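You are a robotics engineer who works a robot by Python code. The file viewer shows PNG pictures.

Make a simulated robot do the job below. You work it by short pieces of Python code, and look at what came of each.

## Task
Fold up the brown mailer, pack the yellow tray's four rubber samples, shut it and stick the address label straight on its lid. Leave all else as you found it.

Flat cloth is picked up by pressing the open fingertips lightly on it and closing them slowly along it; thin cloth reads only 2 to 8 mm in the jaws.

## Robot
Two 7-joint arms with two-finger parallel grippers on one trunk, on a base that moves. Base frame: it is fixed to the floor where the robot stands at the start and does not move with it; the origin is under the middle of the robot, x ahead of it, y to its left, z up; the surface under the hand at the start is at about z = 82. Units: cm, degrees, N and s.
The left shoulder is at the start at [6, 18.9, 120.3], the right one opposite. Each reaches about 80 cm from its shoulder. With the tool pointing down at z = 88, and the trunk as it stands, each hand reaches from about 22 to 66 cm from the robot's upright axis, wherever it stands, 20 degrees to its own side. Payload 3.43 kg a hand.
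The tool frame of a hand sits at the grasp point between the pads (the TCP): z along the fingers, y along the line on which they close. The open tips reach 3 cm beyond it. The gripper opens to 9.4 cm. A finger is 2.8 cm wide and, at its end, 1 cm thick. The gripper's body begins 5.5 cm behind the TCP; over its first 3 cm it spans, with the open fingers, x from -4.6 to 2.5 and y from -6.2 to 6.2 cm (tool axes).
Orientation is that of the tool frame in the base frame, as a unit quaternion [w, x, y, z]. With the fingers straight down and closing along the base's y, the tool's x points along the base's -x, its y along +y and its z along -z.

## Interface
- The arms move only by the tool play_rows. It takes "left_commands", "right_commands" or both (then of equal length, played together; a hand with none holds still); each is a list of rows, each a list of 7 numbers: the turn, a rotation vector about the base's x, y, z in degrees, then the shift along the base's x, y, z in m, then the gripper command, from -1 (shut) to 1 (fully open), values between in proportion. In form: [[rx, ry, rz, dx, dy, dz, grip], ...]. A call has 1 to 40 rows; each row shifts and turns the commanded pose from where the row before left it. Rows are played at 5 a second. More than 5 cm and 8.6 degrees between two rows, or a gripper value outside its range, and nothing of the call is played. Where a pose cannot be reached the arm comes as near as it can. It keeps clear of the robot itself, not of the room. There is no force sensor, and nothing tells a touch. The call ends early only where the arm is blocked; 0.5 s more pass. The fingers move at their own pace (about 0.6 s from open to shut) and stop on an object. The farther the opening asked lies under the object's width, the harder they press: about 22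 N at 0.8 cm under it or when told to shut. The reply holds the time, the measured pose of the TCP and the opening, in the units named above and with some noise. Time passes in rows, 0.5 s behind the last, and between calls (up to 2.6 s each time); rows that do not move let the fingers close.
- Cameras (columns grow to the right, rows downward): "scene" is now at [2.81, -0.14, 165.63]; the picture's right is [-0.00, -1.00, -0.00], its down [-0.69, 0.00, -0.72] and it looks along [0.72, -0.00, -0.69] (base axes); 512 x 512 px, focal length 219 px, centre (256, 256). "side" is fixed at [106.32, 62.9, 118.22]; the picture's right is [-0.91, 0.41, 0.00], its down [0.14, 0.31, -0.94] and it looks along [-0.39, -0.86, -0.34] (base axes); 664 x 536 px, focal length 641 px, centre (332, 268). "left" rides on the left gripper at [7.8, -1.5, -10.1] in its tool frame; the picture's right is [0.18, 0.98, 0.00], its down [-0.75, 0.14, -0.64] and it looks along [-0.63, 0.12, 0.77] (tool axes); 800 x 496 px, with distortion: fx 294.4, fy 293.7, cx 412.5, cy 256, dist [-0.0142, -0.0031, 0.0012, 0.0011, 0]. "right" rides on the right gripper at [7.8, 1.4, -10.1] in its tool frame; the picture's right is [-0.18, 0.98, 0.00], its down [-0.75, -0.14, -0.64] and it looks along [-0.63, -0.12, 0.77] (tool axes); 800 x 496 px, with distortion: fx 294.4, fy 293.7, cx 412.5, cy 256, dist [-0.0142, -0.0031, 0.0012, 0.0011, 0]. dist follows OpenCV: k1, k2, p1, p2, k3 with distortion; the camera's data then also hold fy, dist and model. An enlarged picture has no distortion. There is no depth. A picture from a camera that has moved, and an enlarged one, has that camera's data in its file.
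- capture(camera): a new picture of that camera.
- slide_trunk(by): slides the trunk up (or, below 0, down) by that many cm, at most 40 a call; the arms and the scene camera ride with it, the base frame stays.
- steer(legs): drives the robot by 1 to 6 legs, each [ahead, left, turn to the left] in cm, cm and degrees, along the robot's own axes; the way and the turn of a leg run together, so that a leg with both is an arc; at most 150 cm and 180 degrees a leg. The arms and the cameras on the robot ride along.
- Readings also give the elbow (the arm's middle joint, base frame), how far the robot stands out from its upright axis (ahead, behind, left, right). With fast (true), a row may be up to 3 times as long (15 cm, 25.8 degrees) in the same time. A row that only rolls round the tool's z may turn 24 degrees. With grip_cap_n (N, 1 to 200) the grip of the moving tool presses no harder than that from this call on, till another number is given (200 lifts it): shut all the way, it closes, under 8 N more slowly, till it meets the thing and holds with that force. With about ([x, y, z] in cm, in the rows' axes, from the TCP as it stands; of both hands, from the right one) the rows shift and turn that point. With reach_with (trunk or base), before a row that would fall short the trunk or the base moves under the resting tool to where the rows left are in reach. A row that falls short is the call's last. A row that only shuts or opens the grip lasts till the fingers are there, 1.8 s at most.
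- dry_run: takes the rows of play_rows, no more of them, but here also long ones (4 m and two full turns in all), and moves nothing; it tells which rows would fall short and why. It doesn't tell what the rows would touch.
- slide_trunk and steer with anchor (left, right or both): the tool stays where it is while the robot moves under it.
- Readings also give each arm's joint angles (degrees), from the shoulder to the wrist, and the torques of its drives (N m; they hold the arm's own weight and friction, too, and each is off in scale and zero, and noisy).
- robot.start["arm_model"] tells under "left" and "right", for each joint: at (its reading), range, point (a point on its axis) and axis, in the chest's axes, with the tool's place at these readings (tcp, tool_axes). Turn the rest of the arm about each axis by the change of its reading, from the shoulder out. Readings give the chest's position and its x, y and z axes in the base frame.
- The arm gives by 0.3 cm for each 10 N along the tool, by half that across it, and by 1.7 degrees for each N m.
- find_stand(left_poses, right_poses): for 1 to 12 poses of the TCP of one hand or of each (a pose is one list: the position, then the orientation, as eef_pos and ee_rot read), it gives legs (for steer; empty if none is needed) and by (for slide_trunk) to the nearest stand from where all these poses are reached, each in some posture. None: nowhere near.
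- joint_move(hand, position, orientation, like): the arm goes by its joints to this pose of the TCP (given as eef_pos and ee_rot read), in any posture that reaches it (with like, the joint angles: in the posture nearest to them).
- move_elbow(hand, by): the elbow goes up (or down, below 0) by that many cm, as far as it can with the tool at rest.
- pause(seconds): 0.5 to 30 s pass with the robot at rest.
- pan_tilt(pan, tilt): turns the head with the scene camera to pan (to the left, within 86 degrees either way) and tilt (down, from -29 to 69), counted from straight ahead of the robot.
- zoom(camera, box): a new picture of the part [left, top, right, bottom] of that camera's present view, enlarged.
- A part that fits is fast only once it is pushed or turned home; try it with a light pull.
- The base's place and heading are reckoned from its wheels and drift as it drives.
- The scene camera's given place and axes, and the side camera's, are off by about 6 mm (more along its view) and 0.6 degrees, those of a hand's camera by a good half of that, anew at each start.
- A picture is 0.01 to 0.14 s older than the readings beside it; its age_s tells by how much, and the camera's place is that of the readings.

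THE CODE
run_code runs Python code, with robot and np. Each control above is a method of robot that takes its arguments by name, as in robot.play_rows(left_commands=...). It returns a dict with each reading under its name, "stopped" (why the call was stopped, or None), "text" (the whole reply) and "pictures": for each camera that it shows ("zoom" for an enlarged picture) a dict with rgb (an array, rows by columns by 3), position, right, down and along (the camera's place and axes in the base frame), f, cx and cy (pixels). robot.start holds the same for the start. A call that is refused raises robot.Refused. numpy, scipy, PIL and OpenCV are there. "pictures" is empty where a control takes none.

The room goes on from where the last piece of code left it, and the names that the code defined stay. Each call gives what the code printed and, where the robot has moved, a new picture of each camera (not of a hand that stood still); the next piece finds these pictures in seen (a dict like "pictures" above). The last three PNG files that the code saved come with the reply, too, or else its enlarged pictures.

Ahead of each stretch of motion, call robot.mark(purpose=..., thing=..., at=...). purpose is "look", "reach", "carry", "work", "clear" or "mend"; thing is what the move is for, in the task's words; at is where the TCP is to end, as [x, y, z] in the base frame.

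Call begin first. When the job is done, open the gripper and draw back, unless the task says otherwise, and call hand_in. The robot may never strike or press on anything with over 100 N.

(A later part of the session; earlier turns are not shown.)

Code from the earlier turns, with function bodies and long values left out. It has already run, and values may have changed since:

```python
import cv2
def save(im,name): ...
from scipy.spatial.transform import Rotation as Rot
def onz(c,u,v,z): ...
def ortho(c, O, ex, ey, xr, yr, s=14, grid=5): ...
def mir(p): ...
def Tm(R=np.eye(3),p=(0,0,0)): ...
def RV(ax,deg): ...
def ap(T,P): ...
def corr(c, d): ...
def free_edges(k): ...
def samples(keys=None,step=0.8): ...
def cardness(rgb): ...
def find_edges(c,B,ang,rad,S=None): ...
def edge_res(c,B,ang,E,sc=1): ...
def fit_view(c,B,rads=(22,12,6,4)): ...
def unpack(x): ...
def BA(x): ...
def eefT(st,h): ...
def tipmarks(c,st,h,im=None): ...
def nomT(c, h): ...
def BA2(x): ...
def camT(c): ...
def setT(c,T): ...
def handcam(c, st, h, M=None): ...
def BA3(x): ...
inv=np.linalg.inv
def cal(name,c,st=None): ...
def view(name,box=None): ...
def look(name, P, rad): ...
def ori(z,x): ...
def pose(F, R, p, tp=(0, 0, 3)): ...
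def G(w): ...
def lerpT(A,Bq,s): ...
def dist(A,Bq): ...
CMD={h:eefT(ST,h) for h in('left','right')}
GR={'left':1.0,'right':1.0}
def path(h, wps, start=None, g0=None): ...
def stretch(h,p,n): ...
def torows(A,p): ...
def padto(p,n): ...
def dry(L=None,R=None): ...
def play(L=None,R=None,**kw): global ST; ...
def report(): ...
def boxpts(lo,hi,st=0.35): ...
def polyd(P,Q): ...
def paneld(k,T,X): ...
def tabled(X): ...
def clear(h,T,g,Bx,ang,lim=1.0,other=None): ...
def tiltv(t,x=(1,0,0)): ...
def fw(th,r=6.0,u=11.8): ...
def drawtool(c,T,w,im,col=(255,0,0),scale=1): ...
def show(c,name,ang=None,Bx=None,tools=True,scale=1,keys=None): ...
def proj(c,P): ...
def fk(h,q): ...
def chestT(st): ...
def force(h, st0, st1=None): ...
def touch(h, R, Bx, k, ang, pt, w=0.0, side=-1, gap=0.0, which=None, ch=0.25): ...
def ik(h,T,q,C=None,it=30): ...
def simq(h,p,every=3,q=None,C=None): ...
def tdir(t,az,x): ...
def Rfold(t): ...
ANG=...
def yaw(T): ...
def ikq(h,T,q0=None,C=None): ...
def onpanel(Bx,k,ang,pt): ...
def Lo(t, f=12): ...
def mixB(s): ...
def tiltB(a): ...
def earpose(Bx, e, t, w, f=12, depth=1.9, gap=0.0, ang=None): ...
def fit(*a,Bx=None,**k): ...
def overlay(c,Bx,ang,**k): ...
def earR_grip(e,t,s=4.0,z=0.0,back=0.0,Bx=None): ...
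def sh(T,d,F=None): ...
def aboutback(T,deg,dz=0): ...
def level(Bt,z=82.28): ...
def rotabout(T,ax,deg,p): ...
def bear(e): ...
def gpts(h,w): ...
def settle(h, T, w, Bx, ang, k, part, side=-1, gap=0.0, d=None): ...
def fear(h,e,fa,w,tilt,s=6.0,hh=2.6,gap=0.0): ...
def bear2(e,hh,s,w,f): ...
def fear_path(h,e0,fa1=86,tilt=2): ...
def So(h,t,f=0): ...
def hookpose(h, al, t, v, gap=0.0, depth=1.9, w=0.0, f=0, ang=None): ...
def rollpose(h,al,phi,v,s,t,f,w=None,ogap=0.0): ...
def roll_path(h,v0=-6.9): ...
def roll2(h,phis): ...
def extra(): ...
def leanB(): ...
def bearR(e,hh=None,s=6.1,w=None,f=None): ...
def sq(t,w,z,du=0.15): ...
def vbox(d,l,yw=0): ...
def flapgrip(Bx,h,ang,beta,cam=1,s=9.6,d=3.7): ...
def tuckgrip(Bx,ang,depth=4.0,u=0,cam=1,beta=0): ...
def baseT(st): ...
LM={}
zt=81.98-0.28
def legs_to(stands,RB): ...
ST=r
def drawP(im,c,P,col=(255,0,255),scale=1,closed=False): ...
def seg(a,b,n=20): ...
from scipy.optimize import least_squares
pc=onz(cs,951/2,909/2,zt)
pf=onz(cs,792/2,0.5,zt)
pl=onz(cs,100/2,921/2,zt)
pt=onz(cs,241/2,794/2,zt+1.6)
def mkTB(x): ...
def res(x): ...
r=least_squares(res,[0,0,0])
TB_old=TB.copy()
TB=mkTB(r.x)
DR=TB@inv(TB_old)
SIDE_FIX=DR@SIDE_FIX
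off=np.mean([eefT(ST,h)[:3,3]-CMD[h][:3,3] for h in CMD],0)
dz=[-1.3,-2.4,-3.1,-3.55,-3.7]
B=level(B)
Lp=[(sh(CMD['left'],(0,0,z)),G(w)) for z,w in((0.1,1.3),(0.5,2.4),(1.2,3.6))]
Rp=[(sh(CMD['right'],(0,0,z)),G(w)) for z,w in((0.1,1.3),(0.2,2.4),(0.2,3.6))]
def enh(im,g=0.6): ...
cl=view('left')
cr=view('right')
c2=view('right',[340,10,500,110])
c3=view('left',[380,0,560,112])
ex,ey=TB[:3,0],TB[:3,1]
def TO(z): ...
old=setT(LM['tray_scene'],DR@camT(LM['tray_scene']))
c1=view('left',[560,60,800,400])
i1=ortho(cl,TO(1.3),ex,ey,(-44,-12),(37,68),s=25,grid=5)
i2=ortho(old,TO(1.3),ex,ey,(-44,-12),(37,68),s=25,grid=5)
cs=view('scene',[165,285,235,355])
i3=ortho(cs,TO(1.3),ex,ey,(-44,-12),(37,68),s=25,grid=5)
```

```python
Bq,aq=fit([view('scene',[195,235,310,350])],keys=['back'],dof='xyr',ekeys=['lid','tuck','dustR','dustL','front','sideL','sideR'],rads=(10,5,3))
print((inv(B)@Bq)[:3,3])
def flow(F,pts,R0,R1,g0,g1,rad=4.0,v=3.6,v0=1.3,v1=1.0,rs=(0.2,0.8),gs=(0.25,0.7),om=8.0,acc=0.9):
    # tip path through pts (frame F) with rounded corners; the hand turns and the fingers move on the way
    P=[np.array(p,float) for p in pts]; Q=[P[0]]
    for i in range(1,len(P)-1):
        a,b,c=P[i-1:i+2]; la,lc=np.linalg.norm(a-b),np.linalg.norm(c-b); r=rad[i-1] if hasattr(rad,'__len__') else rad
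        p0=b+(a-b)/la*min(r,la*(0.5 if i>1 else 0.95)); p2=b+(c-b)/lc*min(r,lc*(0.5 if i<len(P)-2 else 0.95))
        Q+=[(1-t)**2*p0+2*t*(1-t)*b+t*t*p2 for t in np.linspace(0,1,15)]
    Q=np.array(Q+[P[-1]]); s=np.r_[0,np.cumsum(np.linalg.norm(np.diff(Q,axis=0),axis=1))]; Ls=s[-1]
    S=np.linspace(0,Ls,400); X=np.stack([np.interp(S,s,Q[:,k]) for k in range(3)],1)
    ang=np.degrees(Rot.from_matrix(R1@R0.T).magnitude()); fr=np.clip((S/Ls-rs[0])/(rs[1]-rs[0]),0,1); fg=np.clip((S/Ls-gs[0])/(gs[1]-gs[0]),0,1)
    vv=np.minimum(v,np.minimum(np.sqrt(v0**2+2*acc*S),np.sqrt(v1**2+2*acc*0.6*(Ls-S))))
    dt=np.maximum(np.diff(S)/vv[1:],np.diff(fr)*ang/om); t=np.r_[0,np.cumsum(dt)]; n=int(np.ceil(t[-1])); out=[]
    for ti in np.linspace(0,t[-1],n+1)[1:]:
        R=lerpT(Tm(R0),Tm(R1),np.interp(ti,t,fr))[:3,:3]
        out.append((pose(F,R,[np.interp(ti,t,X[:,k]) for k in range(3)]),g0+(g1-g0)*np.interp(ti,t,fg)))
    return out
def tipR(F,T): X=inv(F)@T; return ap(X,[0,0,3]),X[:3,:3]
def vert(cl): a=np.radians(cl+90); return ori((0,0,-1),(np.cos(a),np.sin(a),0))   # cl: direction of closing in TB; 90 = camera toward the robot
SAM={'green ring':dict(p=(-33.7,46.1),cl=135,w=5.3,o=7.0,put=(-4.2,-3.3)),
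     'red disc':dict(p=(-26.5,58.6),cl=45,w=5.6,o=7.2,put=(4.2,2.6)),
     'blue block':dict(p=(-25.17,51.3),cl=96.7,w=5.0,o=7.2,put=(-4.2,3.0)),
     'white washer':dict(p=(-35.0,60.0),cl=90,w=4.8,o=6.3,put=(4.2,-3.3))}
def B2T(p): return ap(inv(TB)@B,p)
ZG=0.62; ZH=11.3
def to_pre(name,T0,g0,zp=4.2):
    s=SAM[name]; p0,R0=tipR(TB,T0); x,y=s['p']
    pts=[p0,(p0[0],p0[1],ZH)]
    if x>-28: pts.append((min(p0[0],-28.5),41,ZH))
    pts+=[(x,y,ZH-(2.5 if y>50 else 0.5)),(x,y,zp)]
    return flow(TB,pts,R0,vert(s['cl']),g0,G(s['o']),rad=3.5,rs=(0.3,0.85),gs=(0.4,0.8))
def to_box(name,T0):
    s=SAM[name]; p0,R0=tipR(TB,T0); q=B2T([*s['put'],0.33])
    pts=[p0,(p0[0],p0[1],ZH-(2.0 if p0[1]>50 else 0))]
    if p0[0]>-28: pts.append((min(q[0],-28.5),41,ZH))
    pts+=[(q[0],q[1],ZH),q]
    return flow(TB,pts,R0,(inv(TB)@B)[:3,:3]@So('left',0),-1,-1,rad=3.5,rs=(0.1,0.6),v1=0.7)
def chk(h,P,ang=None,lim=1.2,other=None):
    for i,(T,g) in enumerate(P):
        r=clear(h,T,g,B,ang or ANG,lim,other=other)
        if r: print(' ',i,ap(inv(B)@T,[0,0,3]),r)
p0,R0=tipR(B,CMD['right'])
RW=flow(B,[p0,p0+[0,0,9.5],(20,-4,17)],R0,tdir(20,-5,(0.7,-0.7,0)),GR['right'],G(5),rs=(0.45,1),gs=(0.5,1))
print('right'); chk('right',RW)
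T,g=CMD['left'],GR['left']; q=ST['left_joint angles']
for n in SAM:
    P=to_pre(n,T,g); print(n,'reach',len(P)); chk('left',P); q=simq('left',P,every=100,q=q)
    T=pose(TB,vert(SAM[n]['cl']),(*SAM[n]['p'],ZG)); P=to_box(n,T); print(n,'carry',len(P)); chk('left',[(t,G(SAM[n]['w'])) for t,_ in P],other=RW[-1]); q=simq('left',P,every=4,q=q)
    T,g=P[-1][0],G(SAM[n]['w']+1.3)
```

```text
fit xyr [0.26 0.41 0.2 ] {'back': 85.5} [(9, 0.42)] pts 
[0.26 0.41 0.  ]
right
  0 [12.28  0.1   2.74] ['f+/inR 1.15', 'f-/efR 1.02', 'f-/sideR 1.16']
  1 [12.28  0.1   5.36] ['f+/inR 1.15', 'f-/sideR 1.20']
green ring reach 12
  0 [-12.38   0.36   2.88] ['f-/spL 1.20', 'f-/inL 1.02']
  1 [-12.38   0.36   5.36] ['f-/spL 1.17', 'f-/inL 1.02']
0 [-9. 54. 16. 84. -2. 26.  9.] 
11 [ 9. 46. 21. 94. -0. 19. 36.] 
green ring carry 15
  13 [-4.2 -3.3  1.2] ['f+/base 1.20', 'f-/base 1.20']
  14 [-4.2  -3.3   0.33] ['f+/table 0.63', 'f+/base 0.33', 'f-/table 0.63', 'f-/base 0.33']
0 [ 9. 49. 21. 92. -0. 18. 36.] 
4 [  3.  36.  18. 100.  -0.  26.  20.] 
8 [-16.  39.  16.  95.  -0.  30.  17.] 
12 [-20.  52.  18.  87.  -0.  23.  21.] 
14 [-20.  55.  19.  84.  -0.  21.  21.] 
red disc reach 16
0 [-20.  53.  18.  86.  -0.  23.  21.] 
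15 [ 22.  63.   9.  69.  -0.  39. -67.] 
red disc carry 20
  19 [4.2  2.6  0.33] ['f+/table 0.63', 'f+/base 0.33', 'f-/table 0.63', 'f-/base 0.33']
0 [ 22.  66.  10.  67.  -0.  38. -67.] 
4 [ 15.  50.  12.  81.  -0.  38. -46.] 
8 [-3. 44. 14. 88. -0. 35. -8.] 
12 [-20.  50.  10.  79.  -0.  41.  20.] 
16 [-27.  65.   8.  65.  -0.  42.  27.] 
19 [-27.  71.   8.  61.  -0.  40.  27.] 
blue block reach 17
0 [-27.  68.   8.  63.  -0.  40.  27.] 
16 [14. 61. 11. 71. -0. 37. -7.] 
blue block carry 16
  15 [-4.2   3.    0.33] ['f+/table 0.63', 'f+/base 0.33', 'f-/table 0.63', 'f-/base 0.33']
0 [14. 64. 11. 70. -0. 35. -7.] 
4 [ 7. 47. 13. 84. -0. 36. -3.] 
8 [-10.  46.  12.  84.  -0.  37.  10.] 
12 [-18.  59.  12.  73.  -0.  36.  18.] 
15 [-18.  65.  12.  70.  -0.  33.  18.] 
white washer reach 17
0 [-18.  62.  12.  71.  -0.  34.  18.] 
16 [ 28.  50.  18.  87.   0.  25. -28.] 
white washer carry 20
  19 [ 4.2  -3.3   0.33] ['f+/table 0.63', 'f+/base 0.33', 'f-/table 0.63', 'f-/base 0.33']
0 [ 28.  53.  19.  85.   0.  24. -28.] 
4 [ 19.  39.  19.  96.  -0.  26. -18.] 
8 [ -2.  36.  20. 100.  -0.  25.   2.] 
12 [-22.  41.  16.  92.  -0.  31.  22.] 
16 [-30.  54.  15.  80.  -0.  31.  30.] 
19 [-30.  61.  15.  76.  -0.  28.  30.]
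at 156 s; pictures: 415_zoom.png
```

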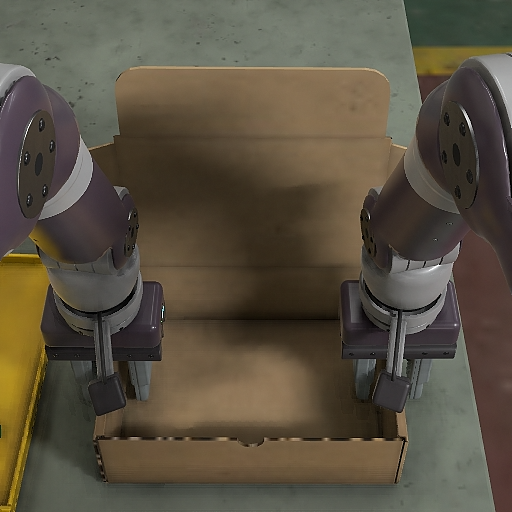

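```python
def errs():
    for h in('left','right'):
        T=eefT(ST,h); print(h,'err(box)',B[:3,:3].T@(T[:3,3]-CMD[h][:3,3]),'rot(box)',B[:3,:3].T@np.degrees(Rot.from_matrix(T[:3,:3]@CMD[h][:3,:3].T).as_rotvec()))
def gview(name,f='a.png'):
    s=SAM[name]; c=view('left'); c2=look('left',ap(TB,[*s['p'],1.3]),5)
    x,y=s['p']; im=ortho(c,TO(1.3),TB[:3,0],TB[:3,1],(x-8,x+8),(y-8,y+8),s=40,grid=2)
    R=vert(s['cl'])
    for sy in(-1,1):
        V=np.array([(a,sy*(s['o']/2+b),0) for a,b in((-1.4,0),(1.4,0),(1.4,1),(-1.4,1))])@R.T
        cv2.polylines(im,[np.stack([(V[:,0]+8)*40,(8-V[:,1])*40],1).astype(np.int32)],True,(255,0,255),1)
    cv2.circle(im,(320,320),int(s['w']*20),(255,255,255),1); save(im,f)
P=to_pre('green ring',CMD['left'],GR['left']); dry(L=P,R=RW)
robot.mark(purpose='reach',thing='rubber sample: green ring',at=[float(x) for x in pose(TB,vert(135),(*SAM['green ring']['p'],ZG))[:3,3]])
play(L=P,R=RW); extra(); errs()
gview('green ring'); cs=view('scene',[195,235,310,350]); cr=view('right'); show(cs,'b.png',scale=2); show(cr,'c.png')
```

```text
left 12 rows: every row is in reach
right 10 rows: every row is in reach
left tip(box) [-25.51  -4.17   3.85] err [ 0.23  0.03 -0.05] 0.7 deg w 6.96 q [10.0, 44.9, 22.2, 94.1, 1.2, 18.1, 34.0] tau [0.6, -12.7, -9.07, -2.86, 0.28, 0.1, -0.02]
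right tip(box) [19.92 -4.09 17.2 ] err [ 0.12 -0.    0.2 ] 0.6 deg w 4.97 q [3.2, 10.0, 34.2, 110.5, 29.0, 6.1, -77.9] tau [-0.02, -8.84, -8.48, -4.26, -0.06, -0.37, 0.15]
t 159.5 chest [128.5, 49.52, 119.99]
left err(box) [-0.13 -0.2  -0.05] rot(box) [ 0.58 -0.33  0.23]
right err(box) [-0.08 -0.09  0.2 ] rot(box) [-0.08  0.31 -0.49]
at 160 s; pictures: scene, right, left, side, a.png, b.png, c.png
```

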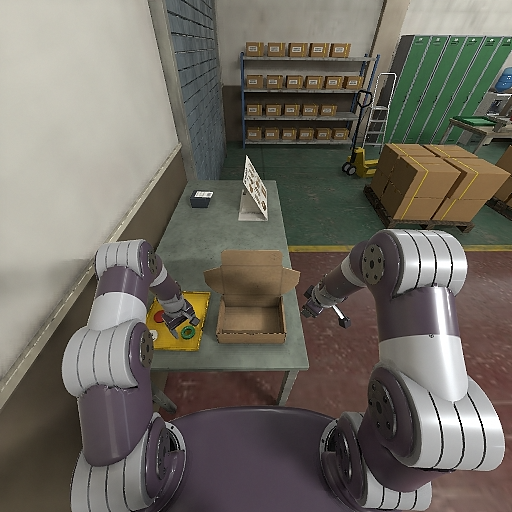

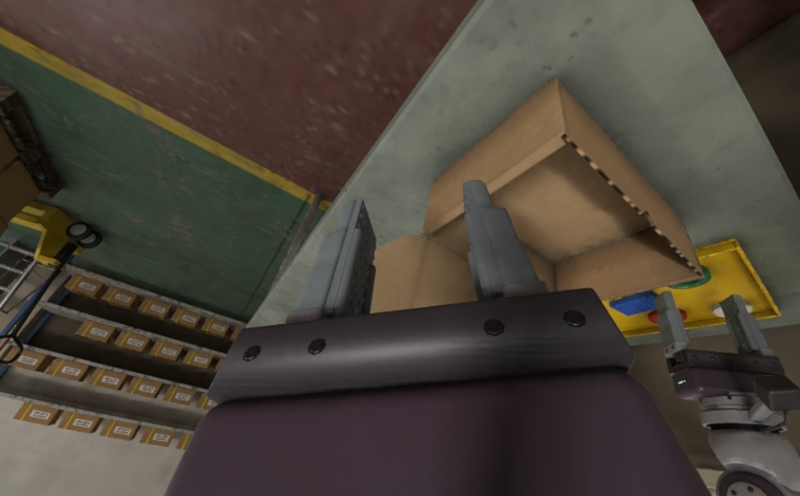

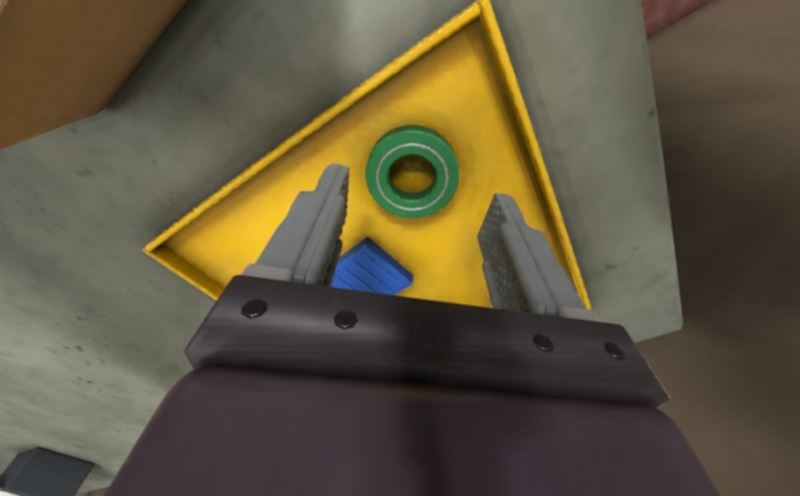

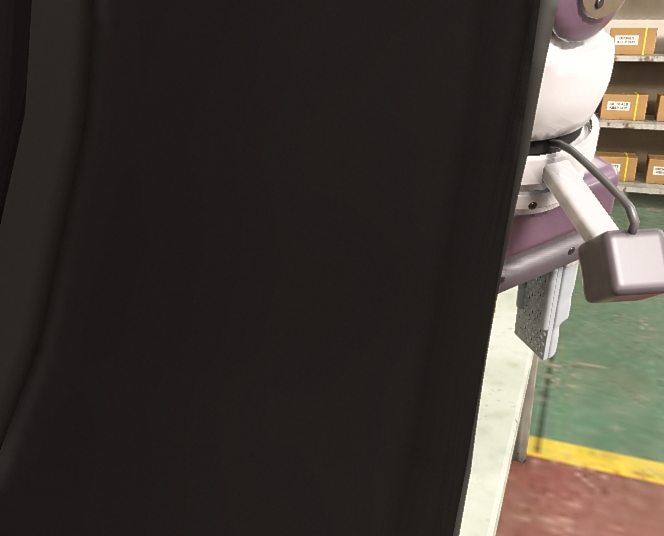

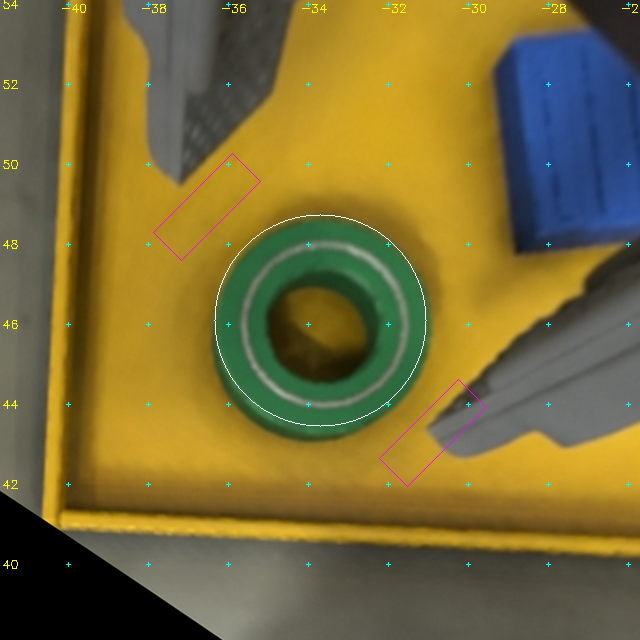

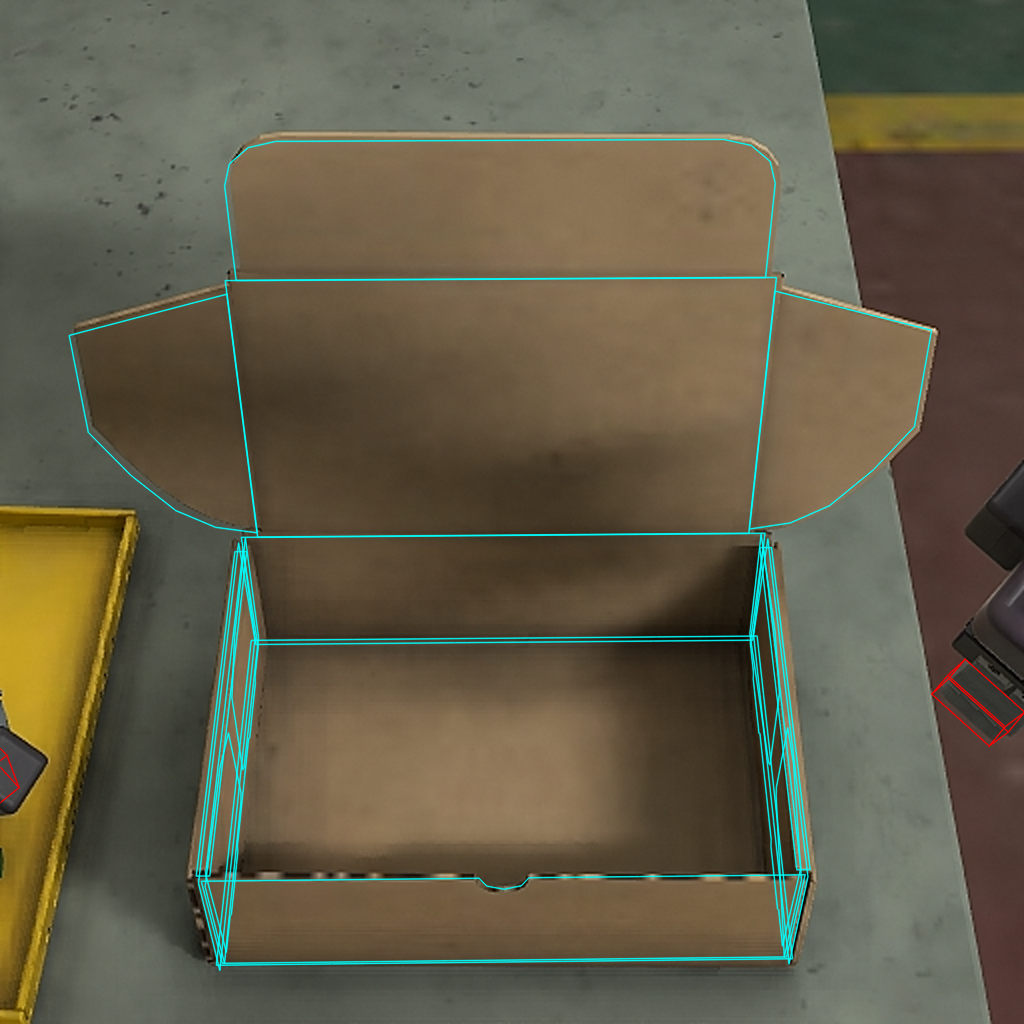

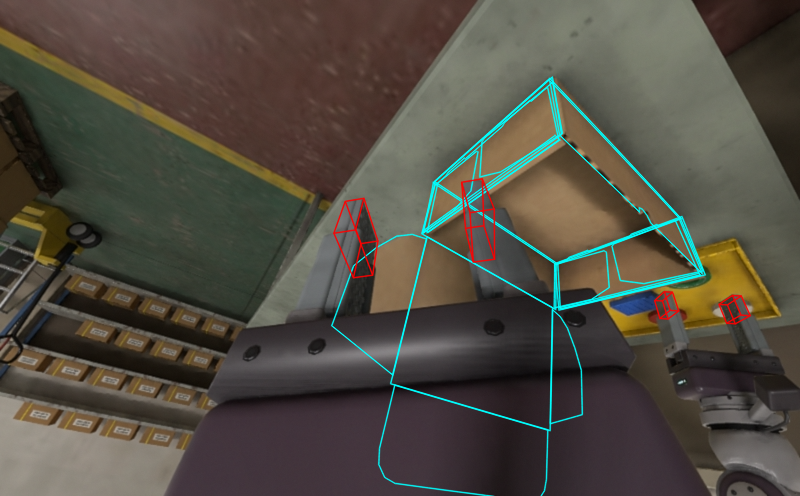

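```python
c1=look('right',ap(B,[-11.6,3,0.5]),4); c2=view('scene',[205,300,240,335]); c3=view('scene',[265,300,300,335])
save(enh(c1['rgb'],0.7),'a.png'); save(enh(c2['rgb'],0.7),'b.png'); save(enh(c3['rgb'],0.7),'c.png')
Bq,aq=fit([cs,cr],keys=['back','front'],dof='xyr',ekeys=['lid','tuck','dustR','dustL','front','sideL','sideR'],rads=(10,5,3))
```

```text
fit xyr [ 0.01  0.04 -1.07] {'back': 84.0, 'front': 82.3} [(36, 0.38), (12, 0.47)] pts
at 160 s; pictures: a.png, b.png, c.png
```

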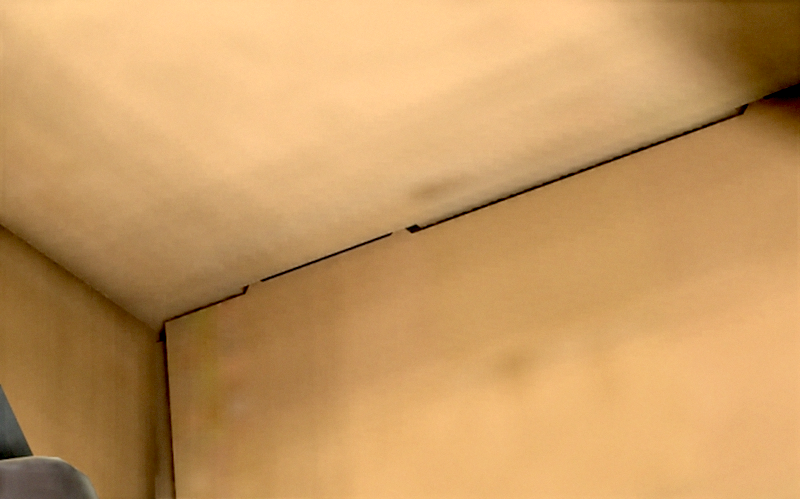

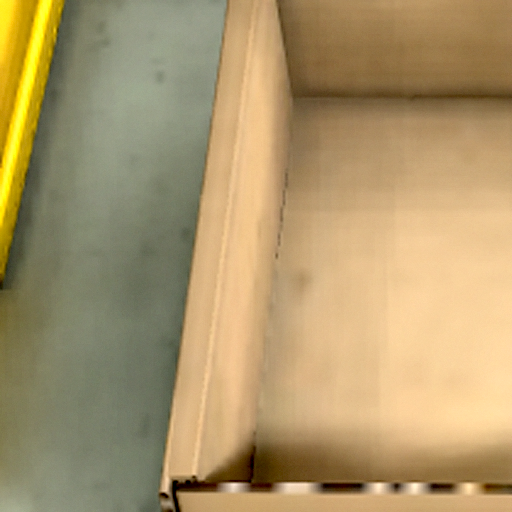

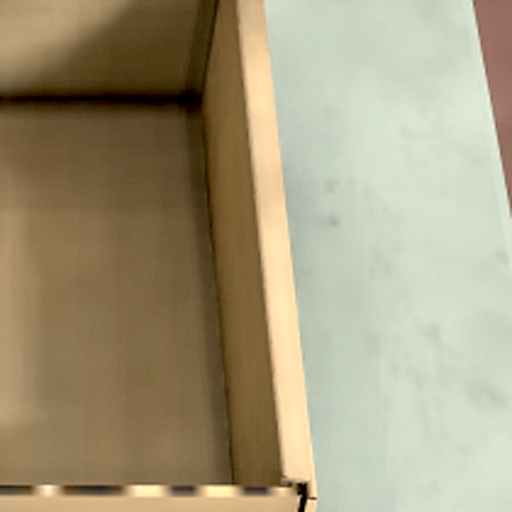

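```python
c1=look('right',ap(B,[-11.6,2.5,0.1]),2); print(c1['f'],ap(inv(B),c1['position']))
im=ortho(c1,ap(B,[-11.6,0,-0.28]),B[:3,1],B[:3,2],(-3.5,8.5),(-1.5,1.5),s=100,grid=0)
save(enh(im,0.8),'a.png'); save(enh(c1['rgb'],0.8),'b.png')
```

```text
2318.9 [ 25.33 -14.9   27.3 ]
at 160 s; pictures: a.png, b.png
```

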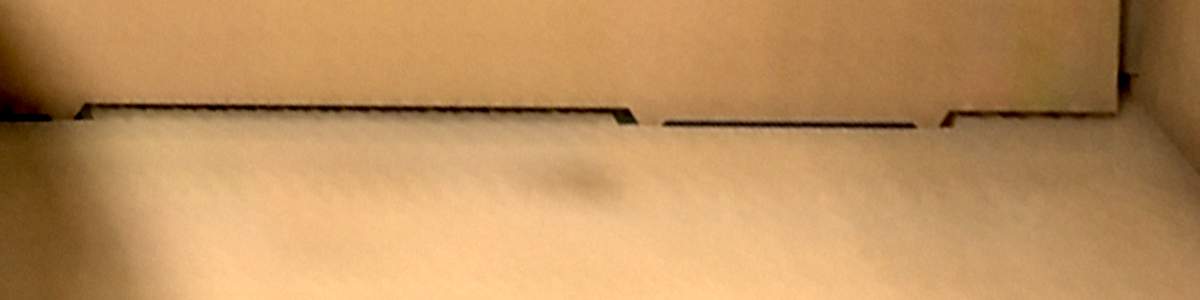

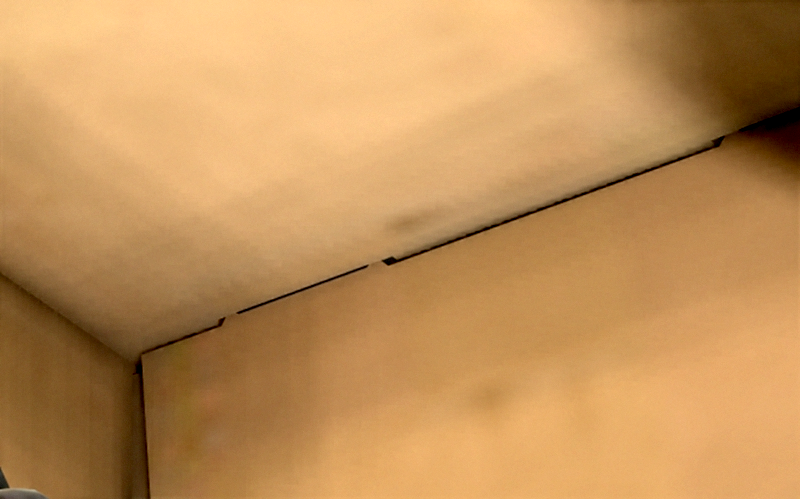

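```python
def pick_put(name,nxt=None):
    s=SAM[name]; R=vert(s['cl']); p0,_=tipR(TB,CMD['left']); pg=np.array([*s['p'],ZG])
    P=flow(TB,[p0,pg],R,R,GR['left'],G(s['o']),v0=1.4,v1=0.7); P+=[(P[-1][0],G(s['w']-0.2)),(P[-1][0],-1)]
    robot.mark(purpose='reach',thing='rubber sample: '+name,at=[float(x) for x in P[-1][0][:3,3]])
    if not play(L=P): return False
    w=ST['left_gripper_width']; print('holds',w)
    if abs(w-s['w'])>0.6: return False
    P=to_box(name,CMD['left'])
    robot.mark(purpose='carry',thing='rubber sample: '+name,at=[float(x) for x in P[-1][0][:3,3]])
    if not play(L=P): return False
    if abs(ST['left_gripper_width']-w)>0.3: print('width changed'); return False
    P=[(CMD['left'],G(w+0.3)),(sh(CMD['left'],(0,0,0.15)),G(w+1.3))]
    if nxt:
        P+=to_pre(nxt,*P[-1])
        robot.mark(purpose='reach',thing='rubber sample: '+nxt,at=[float(x) for x in pose(TB,vert(SAM[nxt]['cl']),(*SAM[nxt]['p'],ZG))[:3,3]])
    else: robot.mark(purpose='clear',thing='rubber sample: '+name,at=[float(x) for x in P[-1][0][:3,3]])
    return play(L=P)
SAM['green ring']['p']=(-33.45,46.0)
print(pick_put('green ring','red disc')); extra(); errs()
gview('red disc'); cs=view('scene',[195,235,310,350]); show(cs,'b.png',scale=2)
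```

```text
left tip(box) [-25.34  -4.09   0.21] err [ 0.32  0.19 -0.11] 0.6 deg w 5.29 q [9.8, 50.8, 23.1, 89.8, 1.6, 15.8, 33.8] tau [0.88, -13.07, -8.7, -1.98, 0.39, -0.03, -0.13]
right tip(box) [19.94 -4.06 17.17] err [ 0.08 -0.    0.17] 0.7 deg w 4.97 q [3.2, 10.1, 34.2, 110.5, 29.0, 6.1, -77.8] tau [-0.09, -9.08, -8.17, -4.35, -0.02, -0.35, 0.09]
t 161.5 chest [128.46, 49.53, 119.99]
holds 5.29
left tip(box) [-4.23 -3.56  0.15] err [ 0.24  0.13 -0.18] 0.8 deg w 5.29 q [-19.8, 53.5, 22.0, 83.5, 2.0, 20.6, 18.2] tau [0.85, -14.39, -9.1, -2.38, 0.5, 0.04, -0.1]
right tip(box) [19.94 -4.05 17.18] err [ 0.07 -0.01  0.18] 0.7 deg w 4.97 q [3.2, 10.1, 34.2, 110.5, 29.0, 6.1, -77.8] tau [-0.11, -9.41, -8.02, -4.31, 0.02, -0.38, 0.08]
t 164.9 chest [128.51, 49.34, 119.98]
left tip(box) [-38.     2.96   3.84] err [ 0.27  0.04 -0.06] 0.8 deg w 7.17 q [22.8, 61.4, 13.4, 65.7, 0.7, 40.0, -68.2] tau [0.45, -16.24, -10.58, -3.66, 0.36, 0.04, 0.02]
right tip(box) [19.93 -4.02 17.31] err [ 0.06 -0.04  0.31] 0.6 deg w 4.97 q [3.2, 10.0, 34.2, 110.5, 29.0, 6.1, -77.9] tau [-0.17, -8.77, -8.27, -4.18, -0.04, -0.4, 0.09]
t 169.1 chest [128.63, 49.28, 119.98]
True
left err(box) [-0.14 -0.23 -0.06] rot(box) [-0.47 -0.66  0.2 ]
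right err(box) [-0.07 -0.01  0.31] rot(box) [-0.08  0.31 -0.49]
at 169 s; pictures: scene, left, side, a.png, b.png
```

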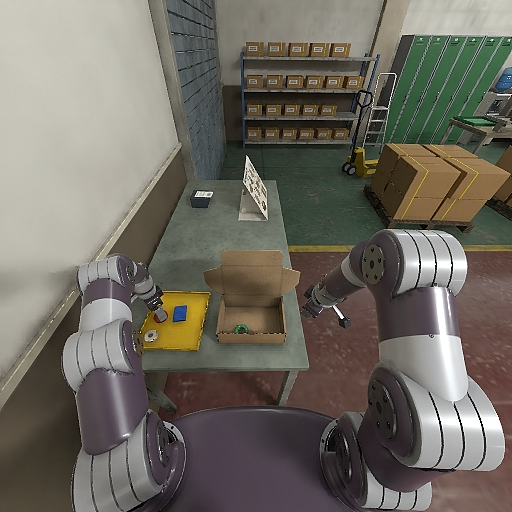

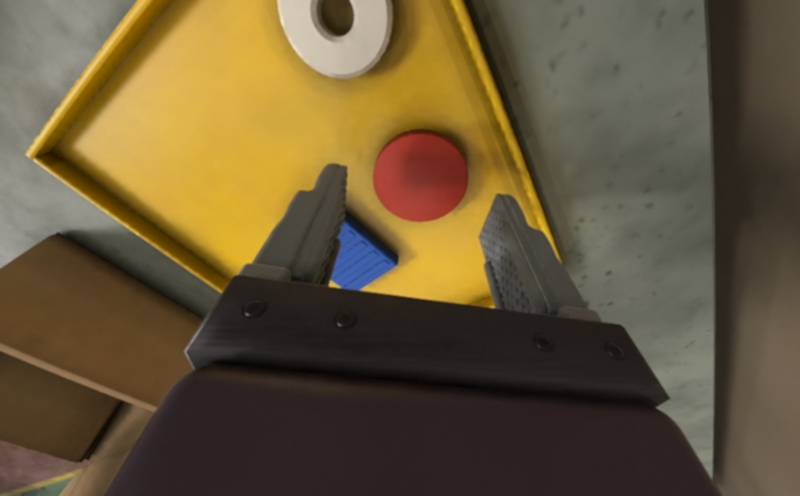

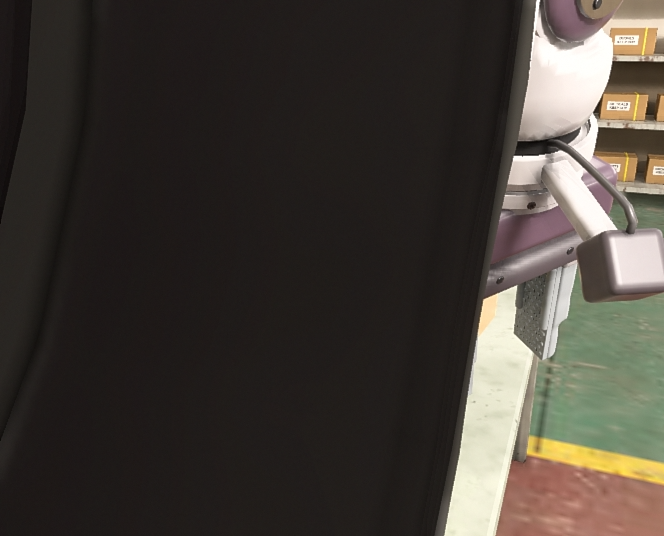

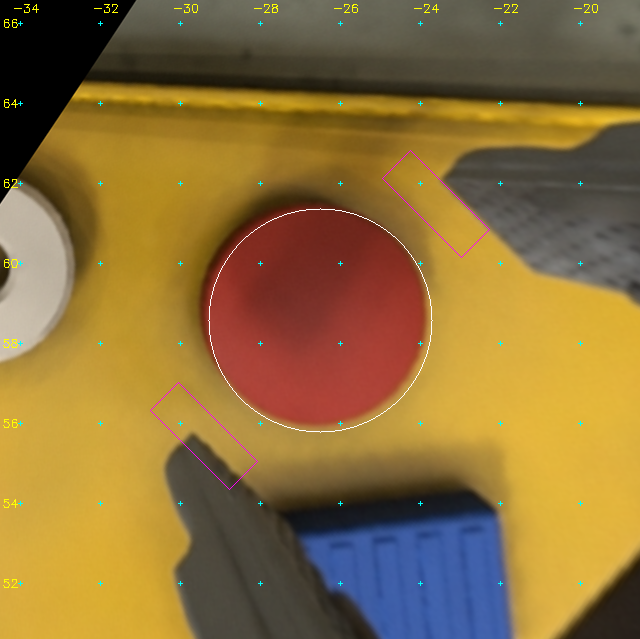

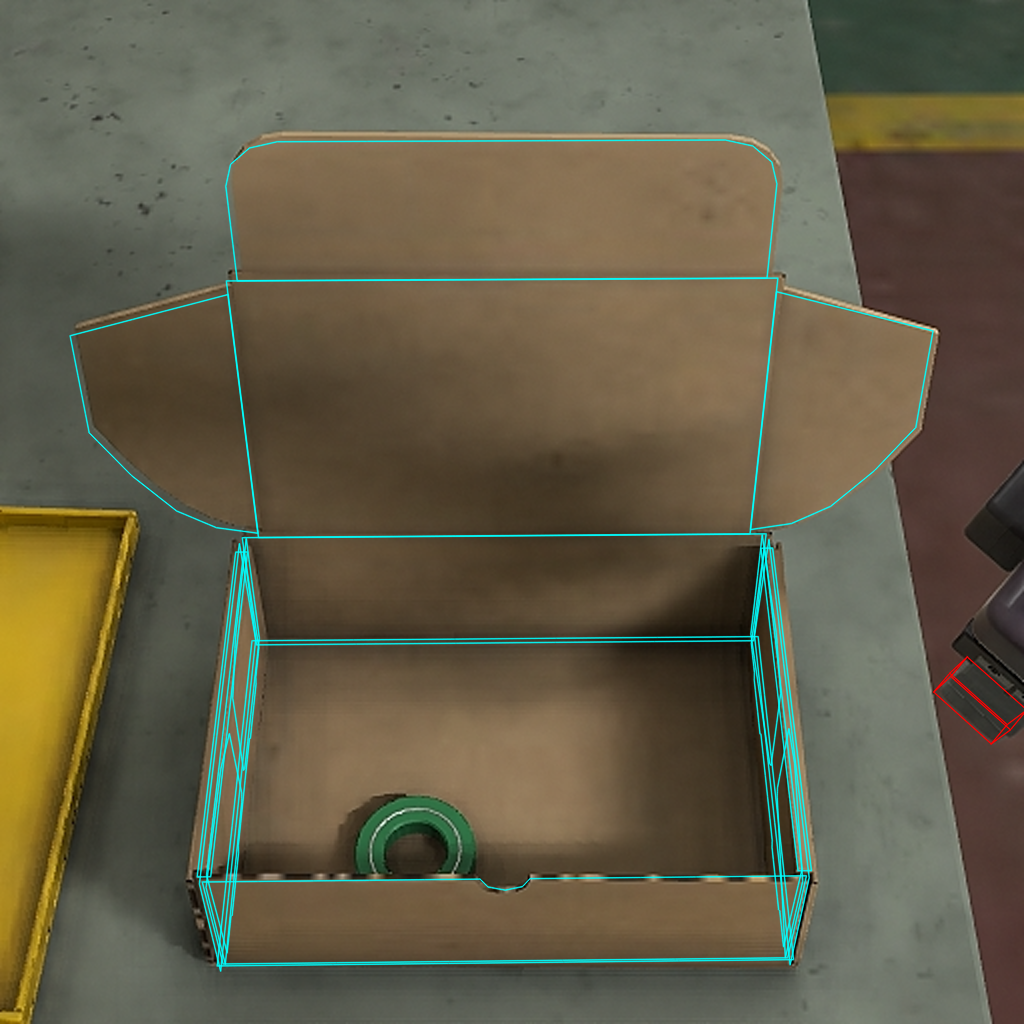

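```python
for h in CMD: CMD[h]=eefT(ST,h)
SAM['red disc']['p']=(-26.6,58.65)
print(pick_put('red disc','blue block')); extra(); errs()
gview('blue block'); cs=view('scene',[195,235,310,350]); show(cs,'b.png',scale=2)
```

```text
left tip(box) [-37.98   3.1    0.27] err [ 0.03 -0.02 -0.05] 0.1 deg w 5.46 q [22.4, 66.5, 13.8, 62.4, -0.3, 37.2, -67.1] tau [0.62, -16.13, -10.52, -4.03, 0.21, 0.11, -0.03]
right tip(box) [19.94 -4.   17.3 ] err [-0.02  0.   -0.01] 0.0 deg w 4.97 q [3.2, 10.0, 34.2, 110.5, 29.0, 6.1, -77.8] tau [-0.07, -9.02, -8.21, -4.19, 0.0, -0.4, 0.1]
t 171.0 chest [128.62, 49.28, 119.98]
holds 5.46
left tip(box) [4.2  2.72 0.23] err [-0.09 -0.07 -0.1 ] 0.3 deg w 0.0 q [-26.9, 70.1, 11.3, 58.9, -0.3, 39.7, 26.9] tau [0.76, -16.81, -10.65, -3.76, 0.36, 0.07, -0.06]
right tip(box) [19.94 -4.09 17.19] err [ 0.03  0.06 -0.12] 0.2 deg w 4.97 q [3.2, 8.9, 37.2, 108.6, 28.7, 6.2, -77.5] tau [-0.06, -8.93, -8.26, -4.02, 0.01, -0.38, 0.13]
t 175.6 chest [128.53, 49.49, 120.38]
width changed
False
left err(box) [ 0.01  0.12 -0.1 ] rot(box) [-0.07  0.15 -0.29]
right err(box) [ 0.03 -0.06 -0.12] rot(box) [-0.12  0.11  0.02]
at 176 s; pictures: scene, left, side, a.png, b.png
```

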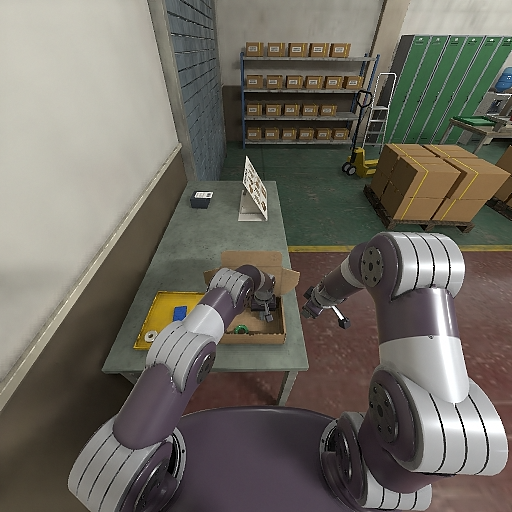

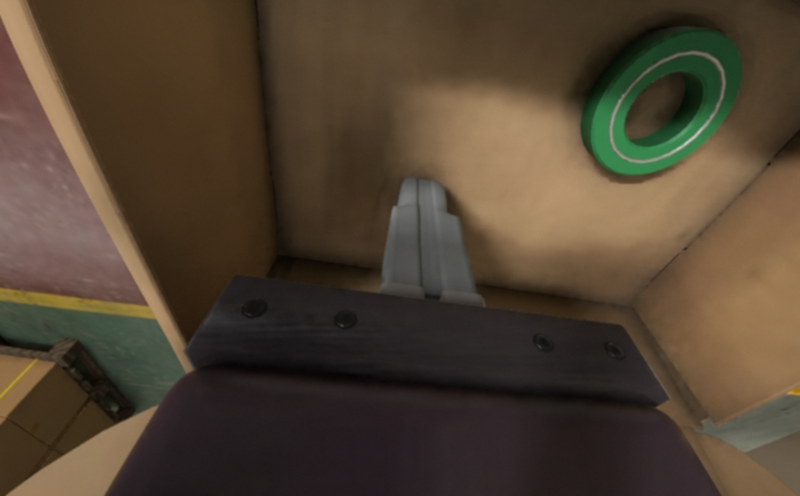

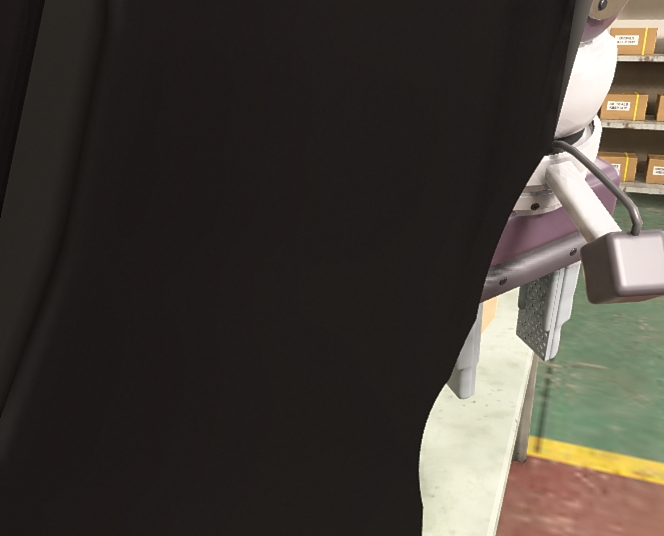

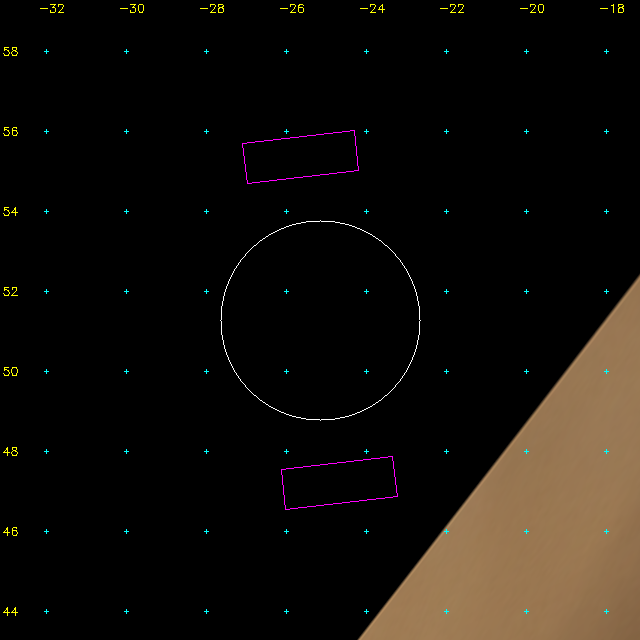

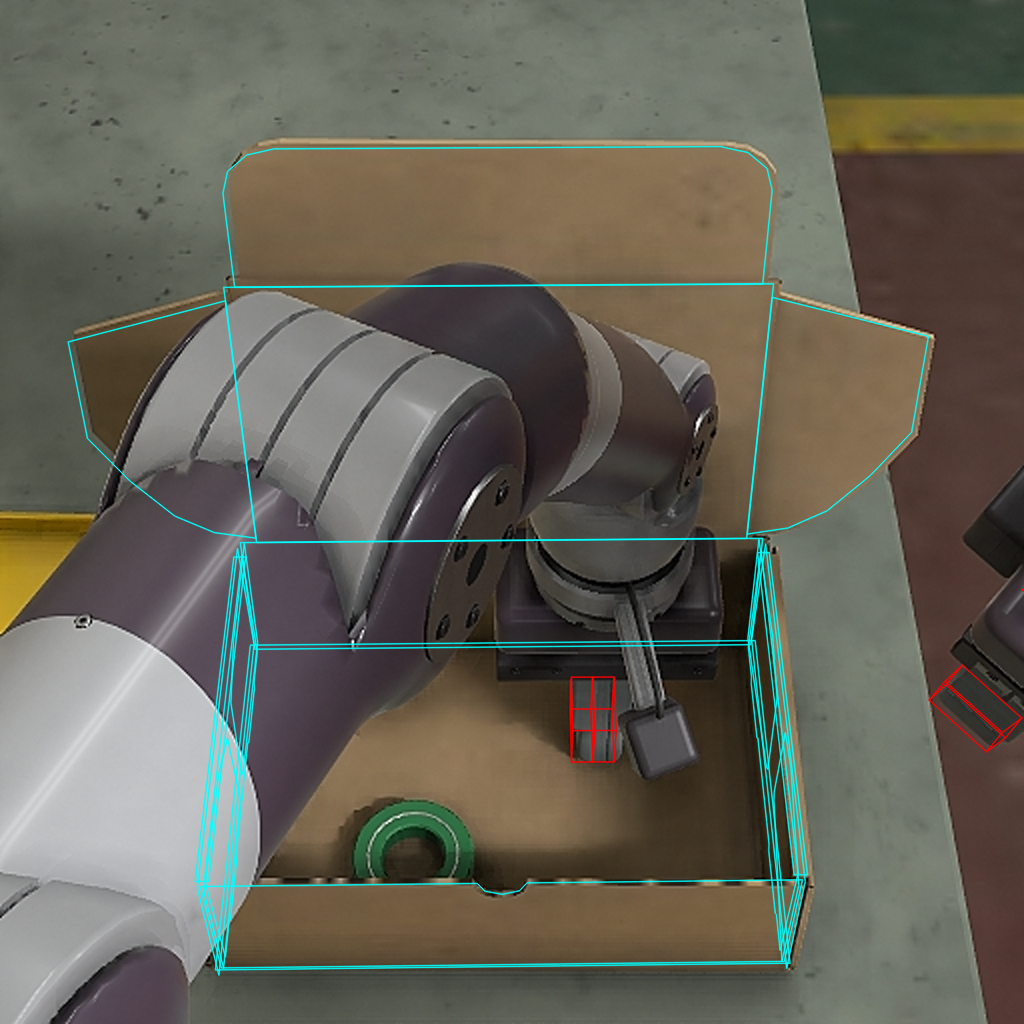

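```python
def findred(c):
    x=c['rgb'].astype(int); m=((x[...,0]>1.9*x[...,1])&(x[...,0]>1.9*x[...,2])&(x[...,0]>70)).astype(np.uint8)
    n,l,s,ce=cv2.connectedComponentsWithStats(m); return [(ce[i].round(0),s[i,4]) for i in range(1,n) if s[i,4]>3]
for n in('scene','left','right','side'): print(n,findred(view(n)))
c1=view('scene',[95,250,255,410]); cr=view('right'); c2=view('scene',[0,256,256,512])
save(cv2.resize(c1['rgb'],None,fx=2,fy=2,interpolation=cv2.INTER_CUBIC),'a.png'); save(cr['rgb'],'b.png'); save(cv2.resize(c2['rgb'],None,fx=2,fy=2,interpolation=cv2.INTER_CUBIC),'c.png')
```

```text
scene []
left []
right []
side []
at 176 s; pictures: a.png, b.png, c.png
```

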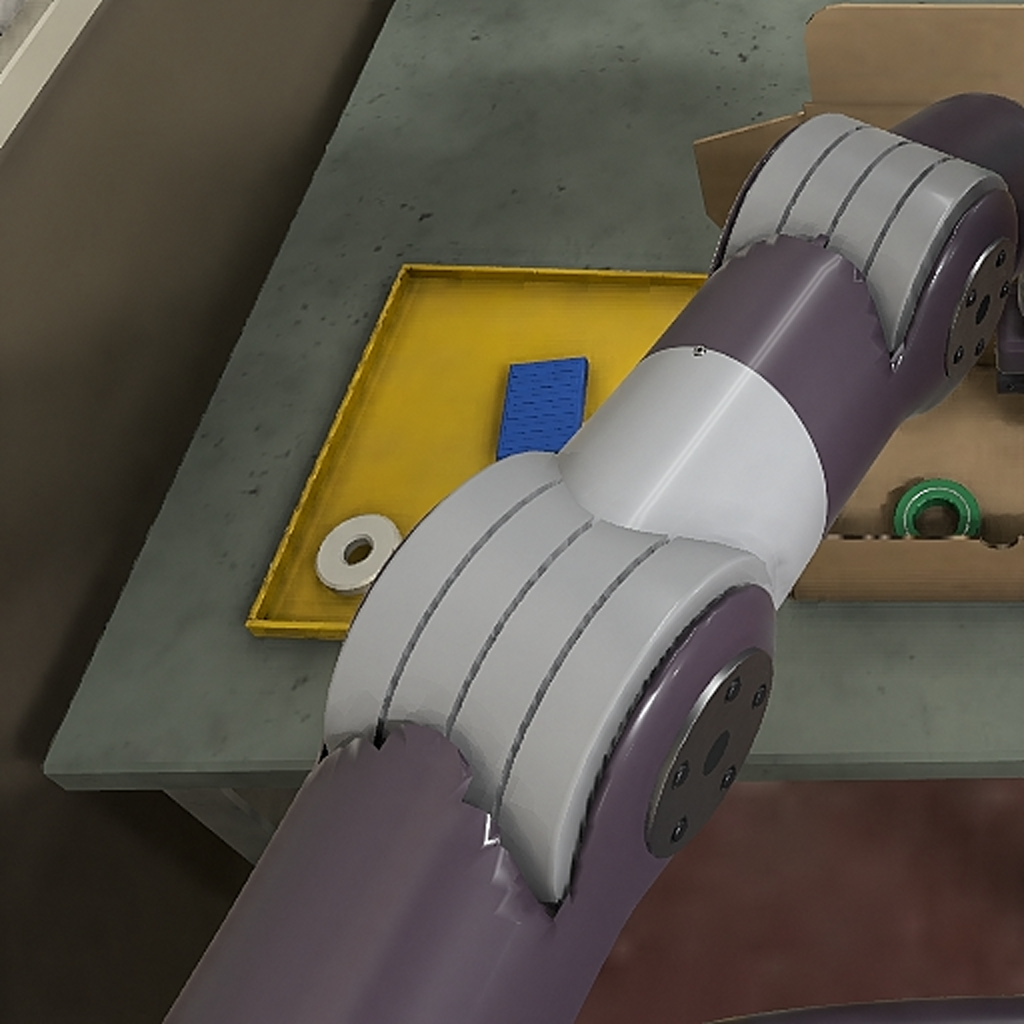

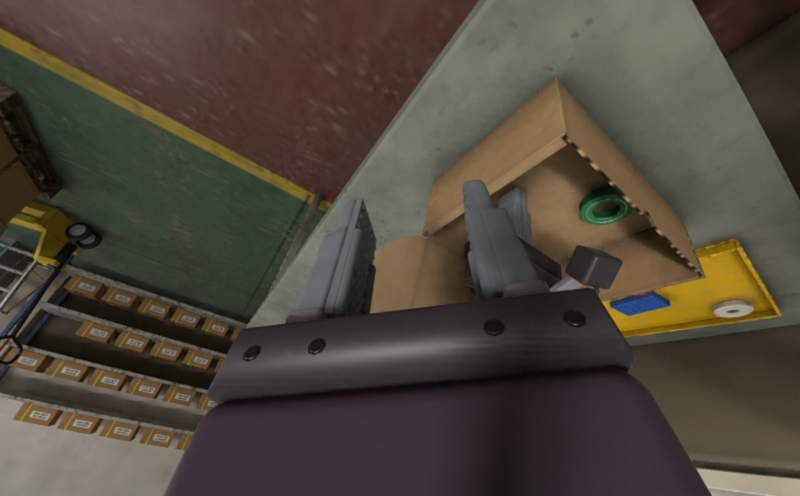

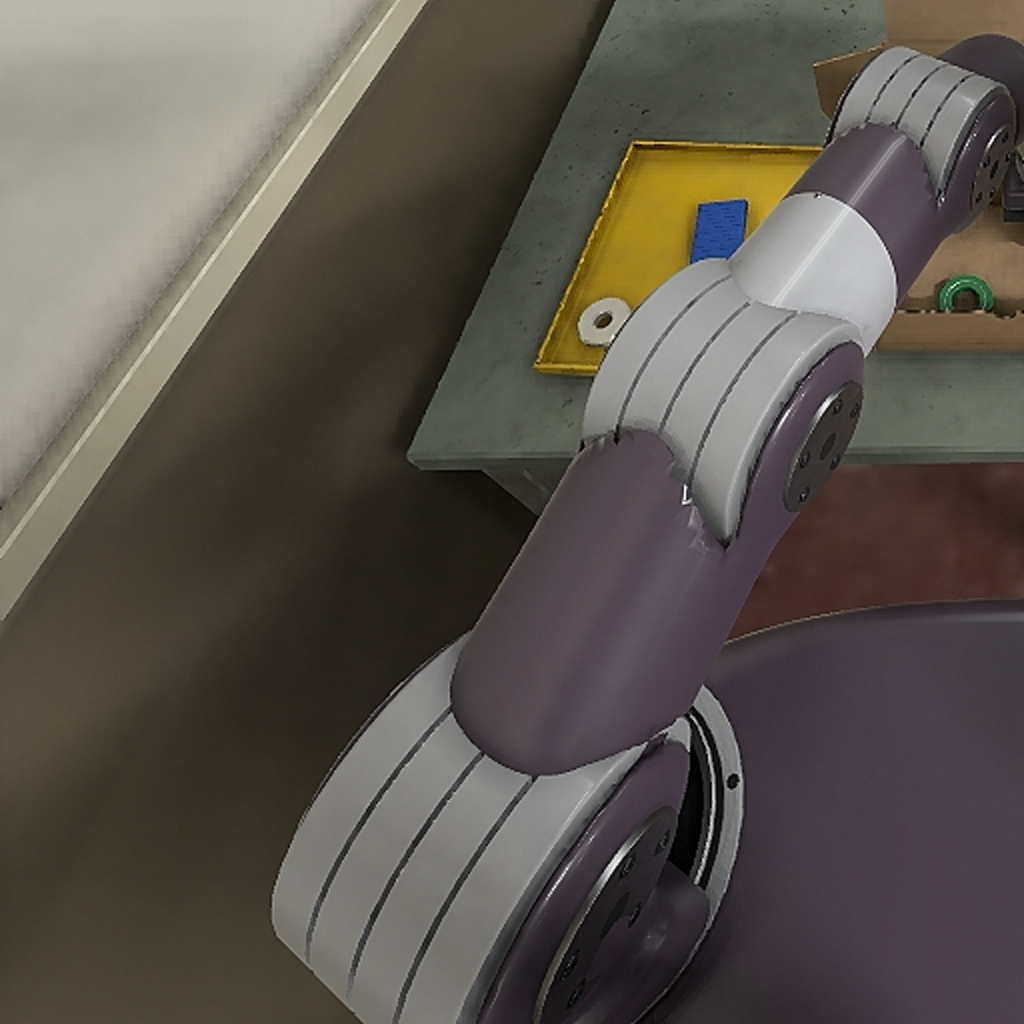

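```python
p0,R0=tipR(TB,CMD['left'])
P=flow(TB,[p0,(p0[0]-0.5,p0[1],ZH),(-30,39,ZH)],R0,vert(90),-1,G(7.2),rad=3.5,v1=1.5,gs=(0.45,1.0))
chk('left',P)
robot.mark(purpose='mend',thing='rubber sample: red disc that slipped',at=[float(x) for x in P[-1][0][:3,3]])
play(L=P); extra()
for n in('scene','left','right'): print(n,findred(view(n)))
```

```text
left tip(box) [-18.34  -0.33  10.97] err [ 0.06 -0.01 -0.03] 0.5 deg w 7.2 q [-0.5, 38.4, 20.8, 88.7, 0.4, 31.7, -0.2] tau [-0.14, -13.11, -10.14, -3.41, 0.34, 0.22, -0.05]
right tip(box) [19.8  -4.05 17.1 ] err [ 0.1  -0.07 -0.21] 0.2 deg w 4.97 q [3.2, 8.9, 37.2, 108.5, 28.7, 6.2, -77.5] tau [-0.14, -8.79, -8.5, -3.91, -0.07, -0.5, 0.15]
t 178.2 chest [128.65, 49.41, 120.5]
scene [(array([204., 320.]), np.int32(132))]
left [(array([427., 151.]), np.int32(3890))]
right []
at 178 s; pictures: scene, left, side
```

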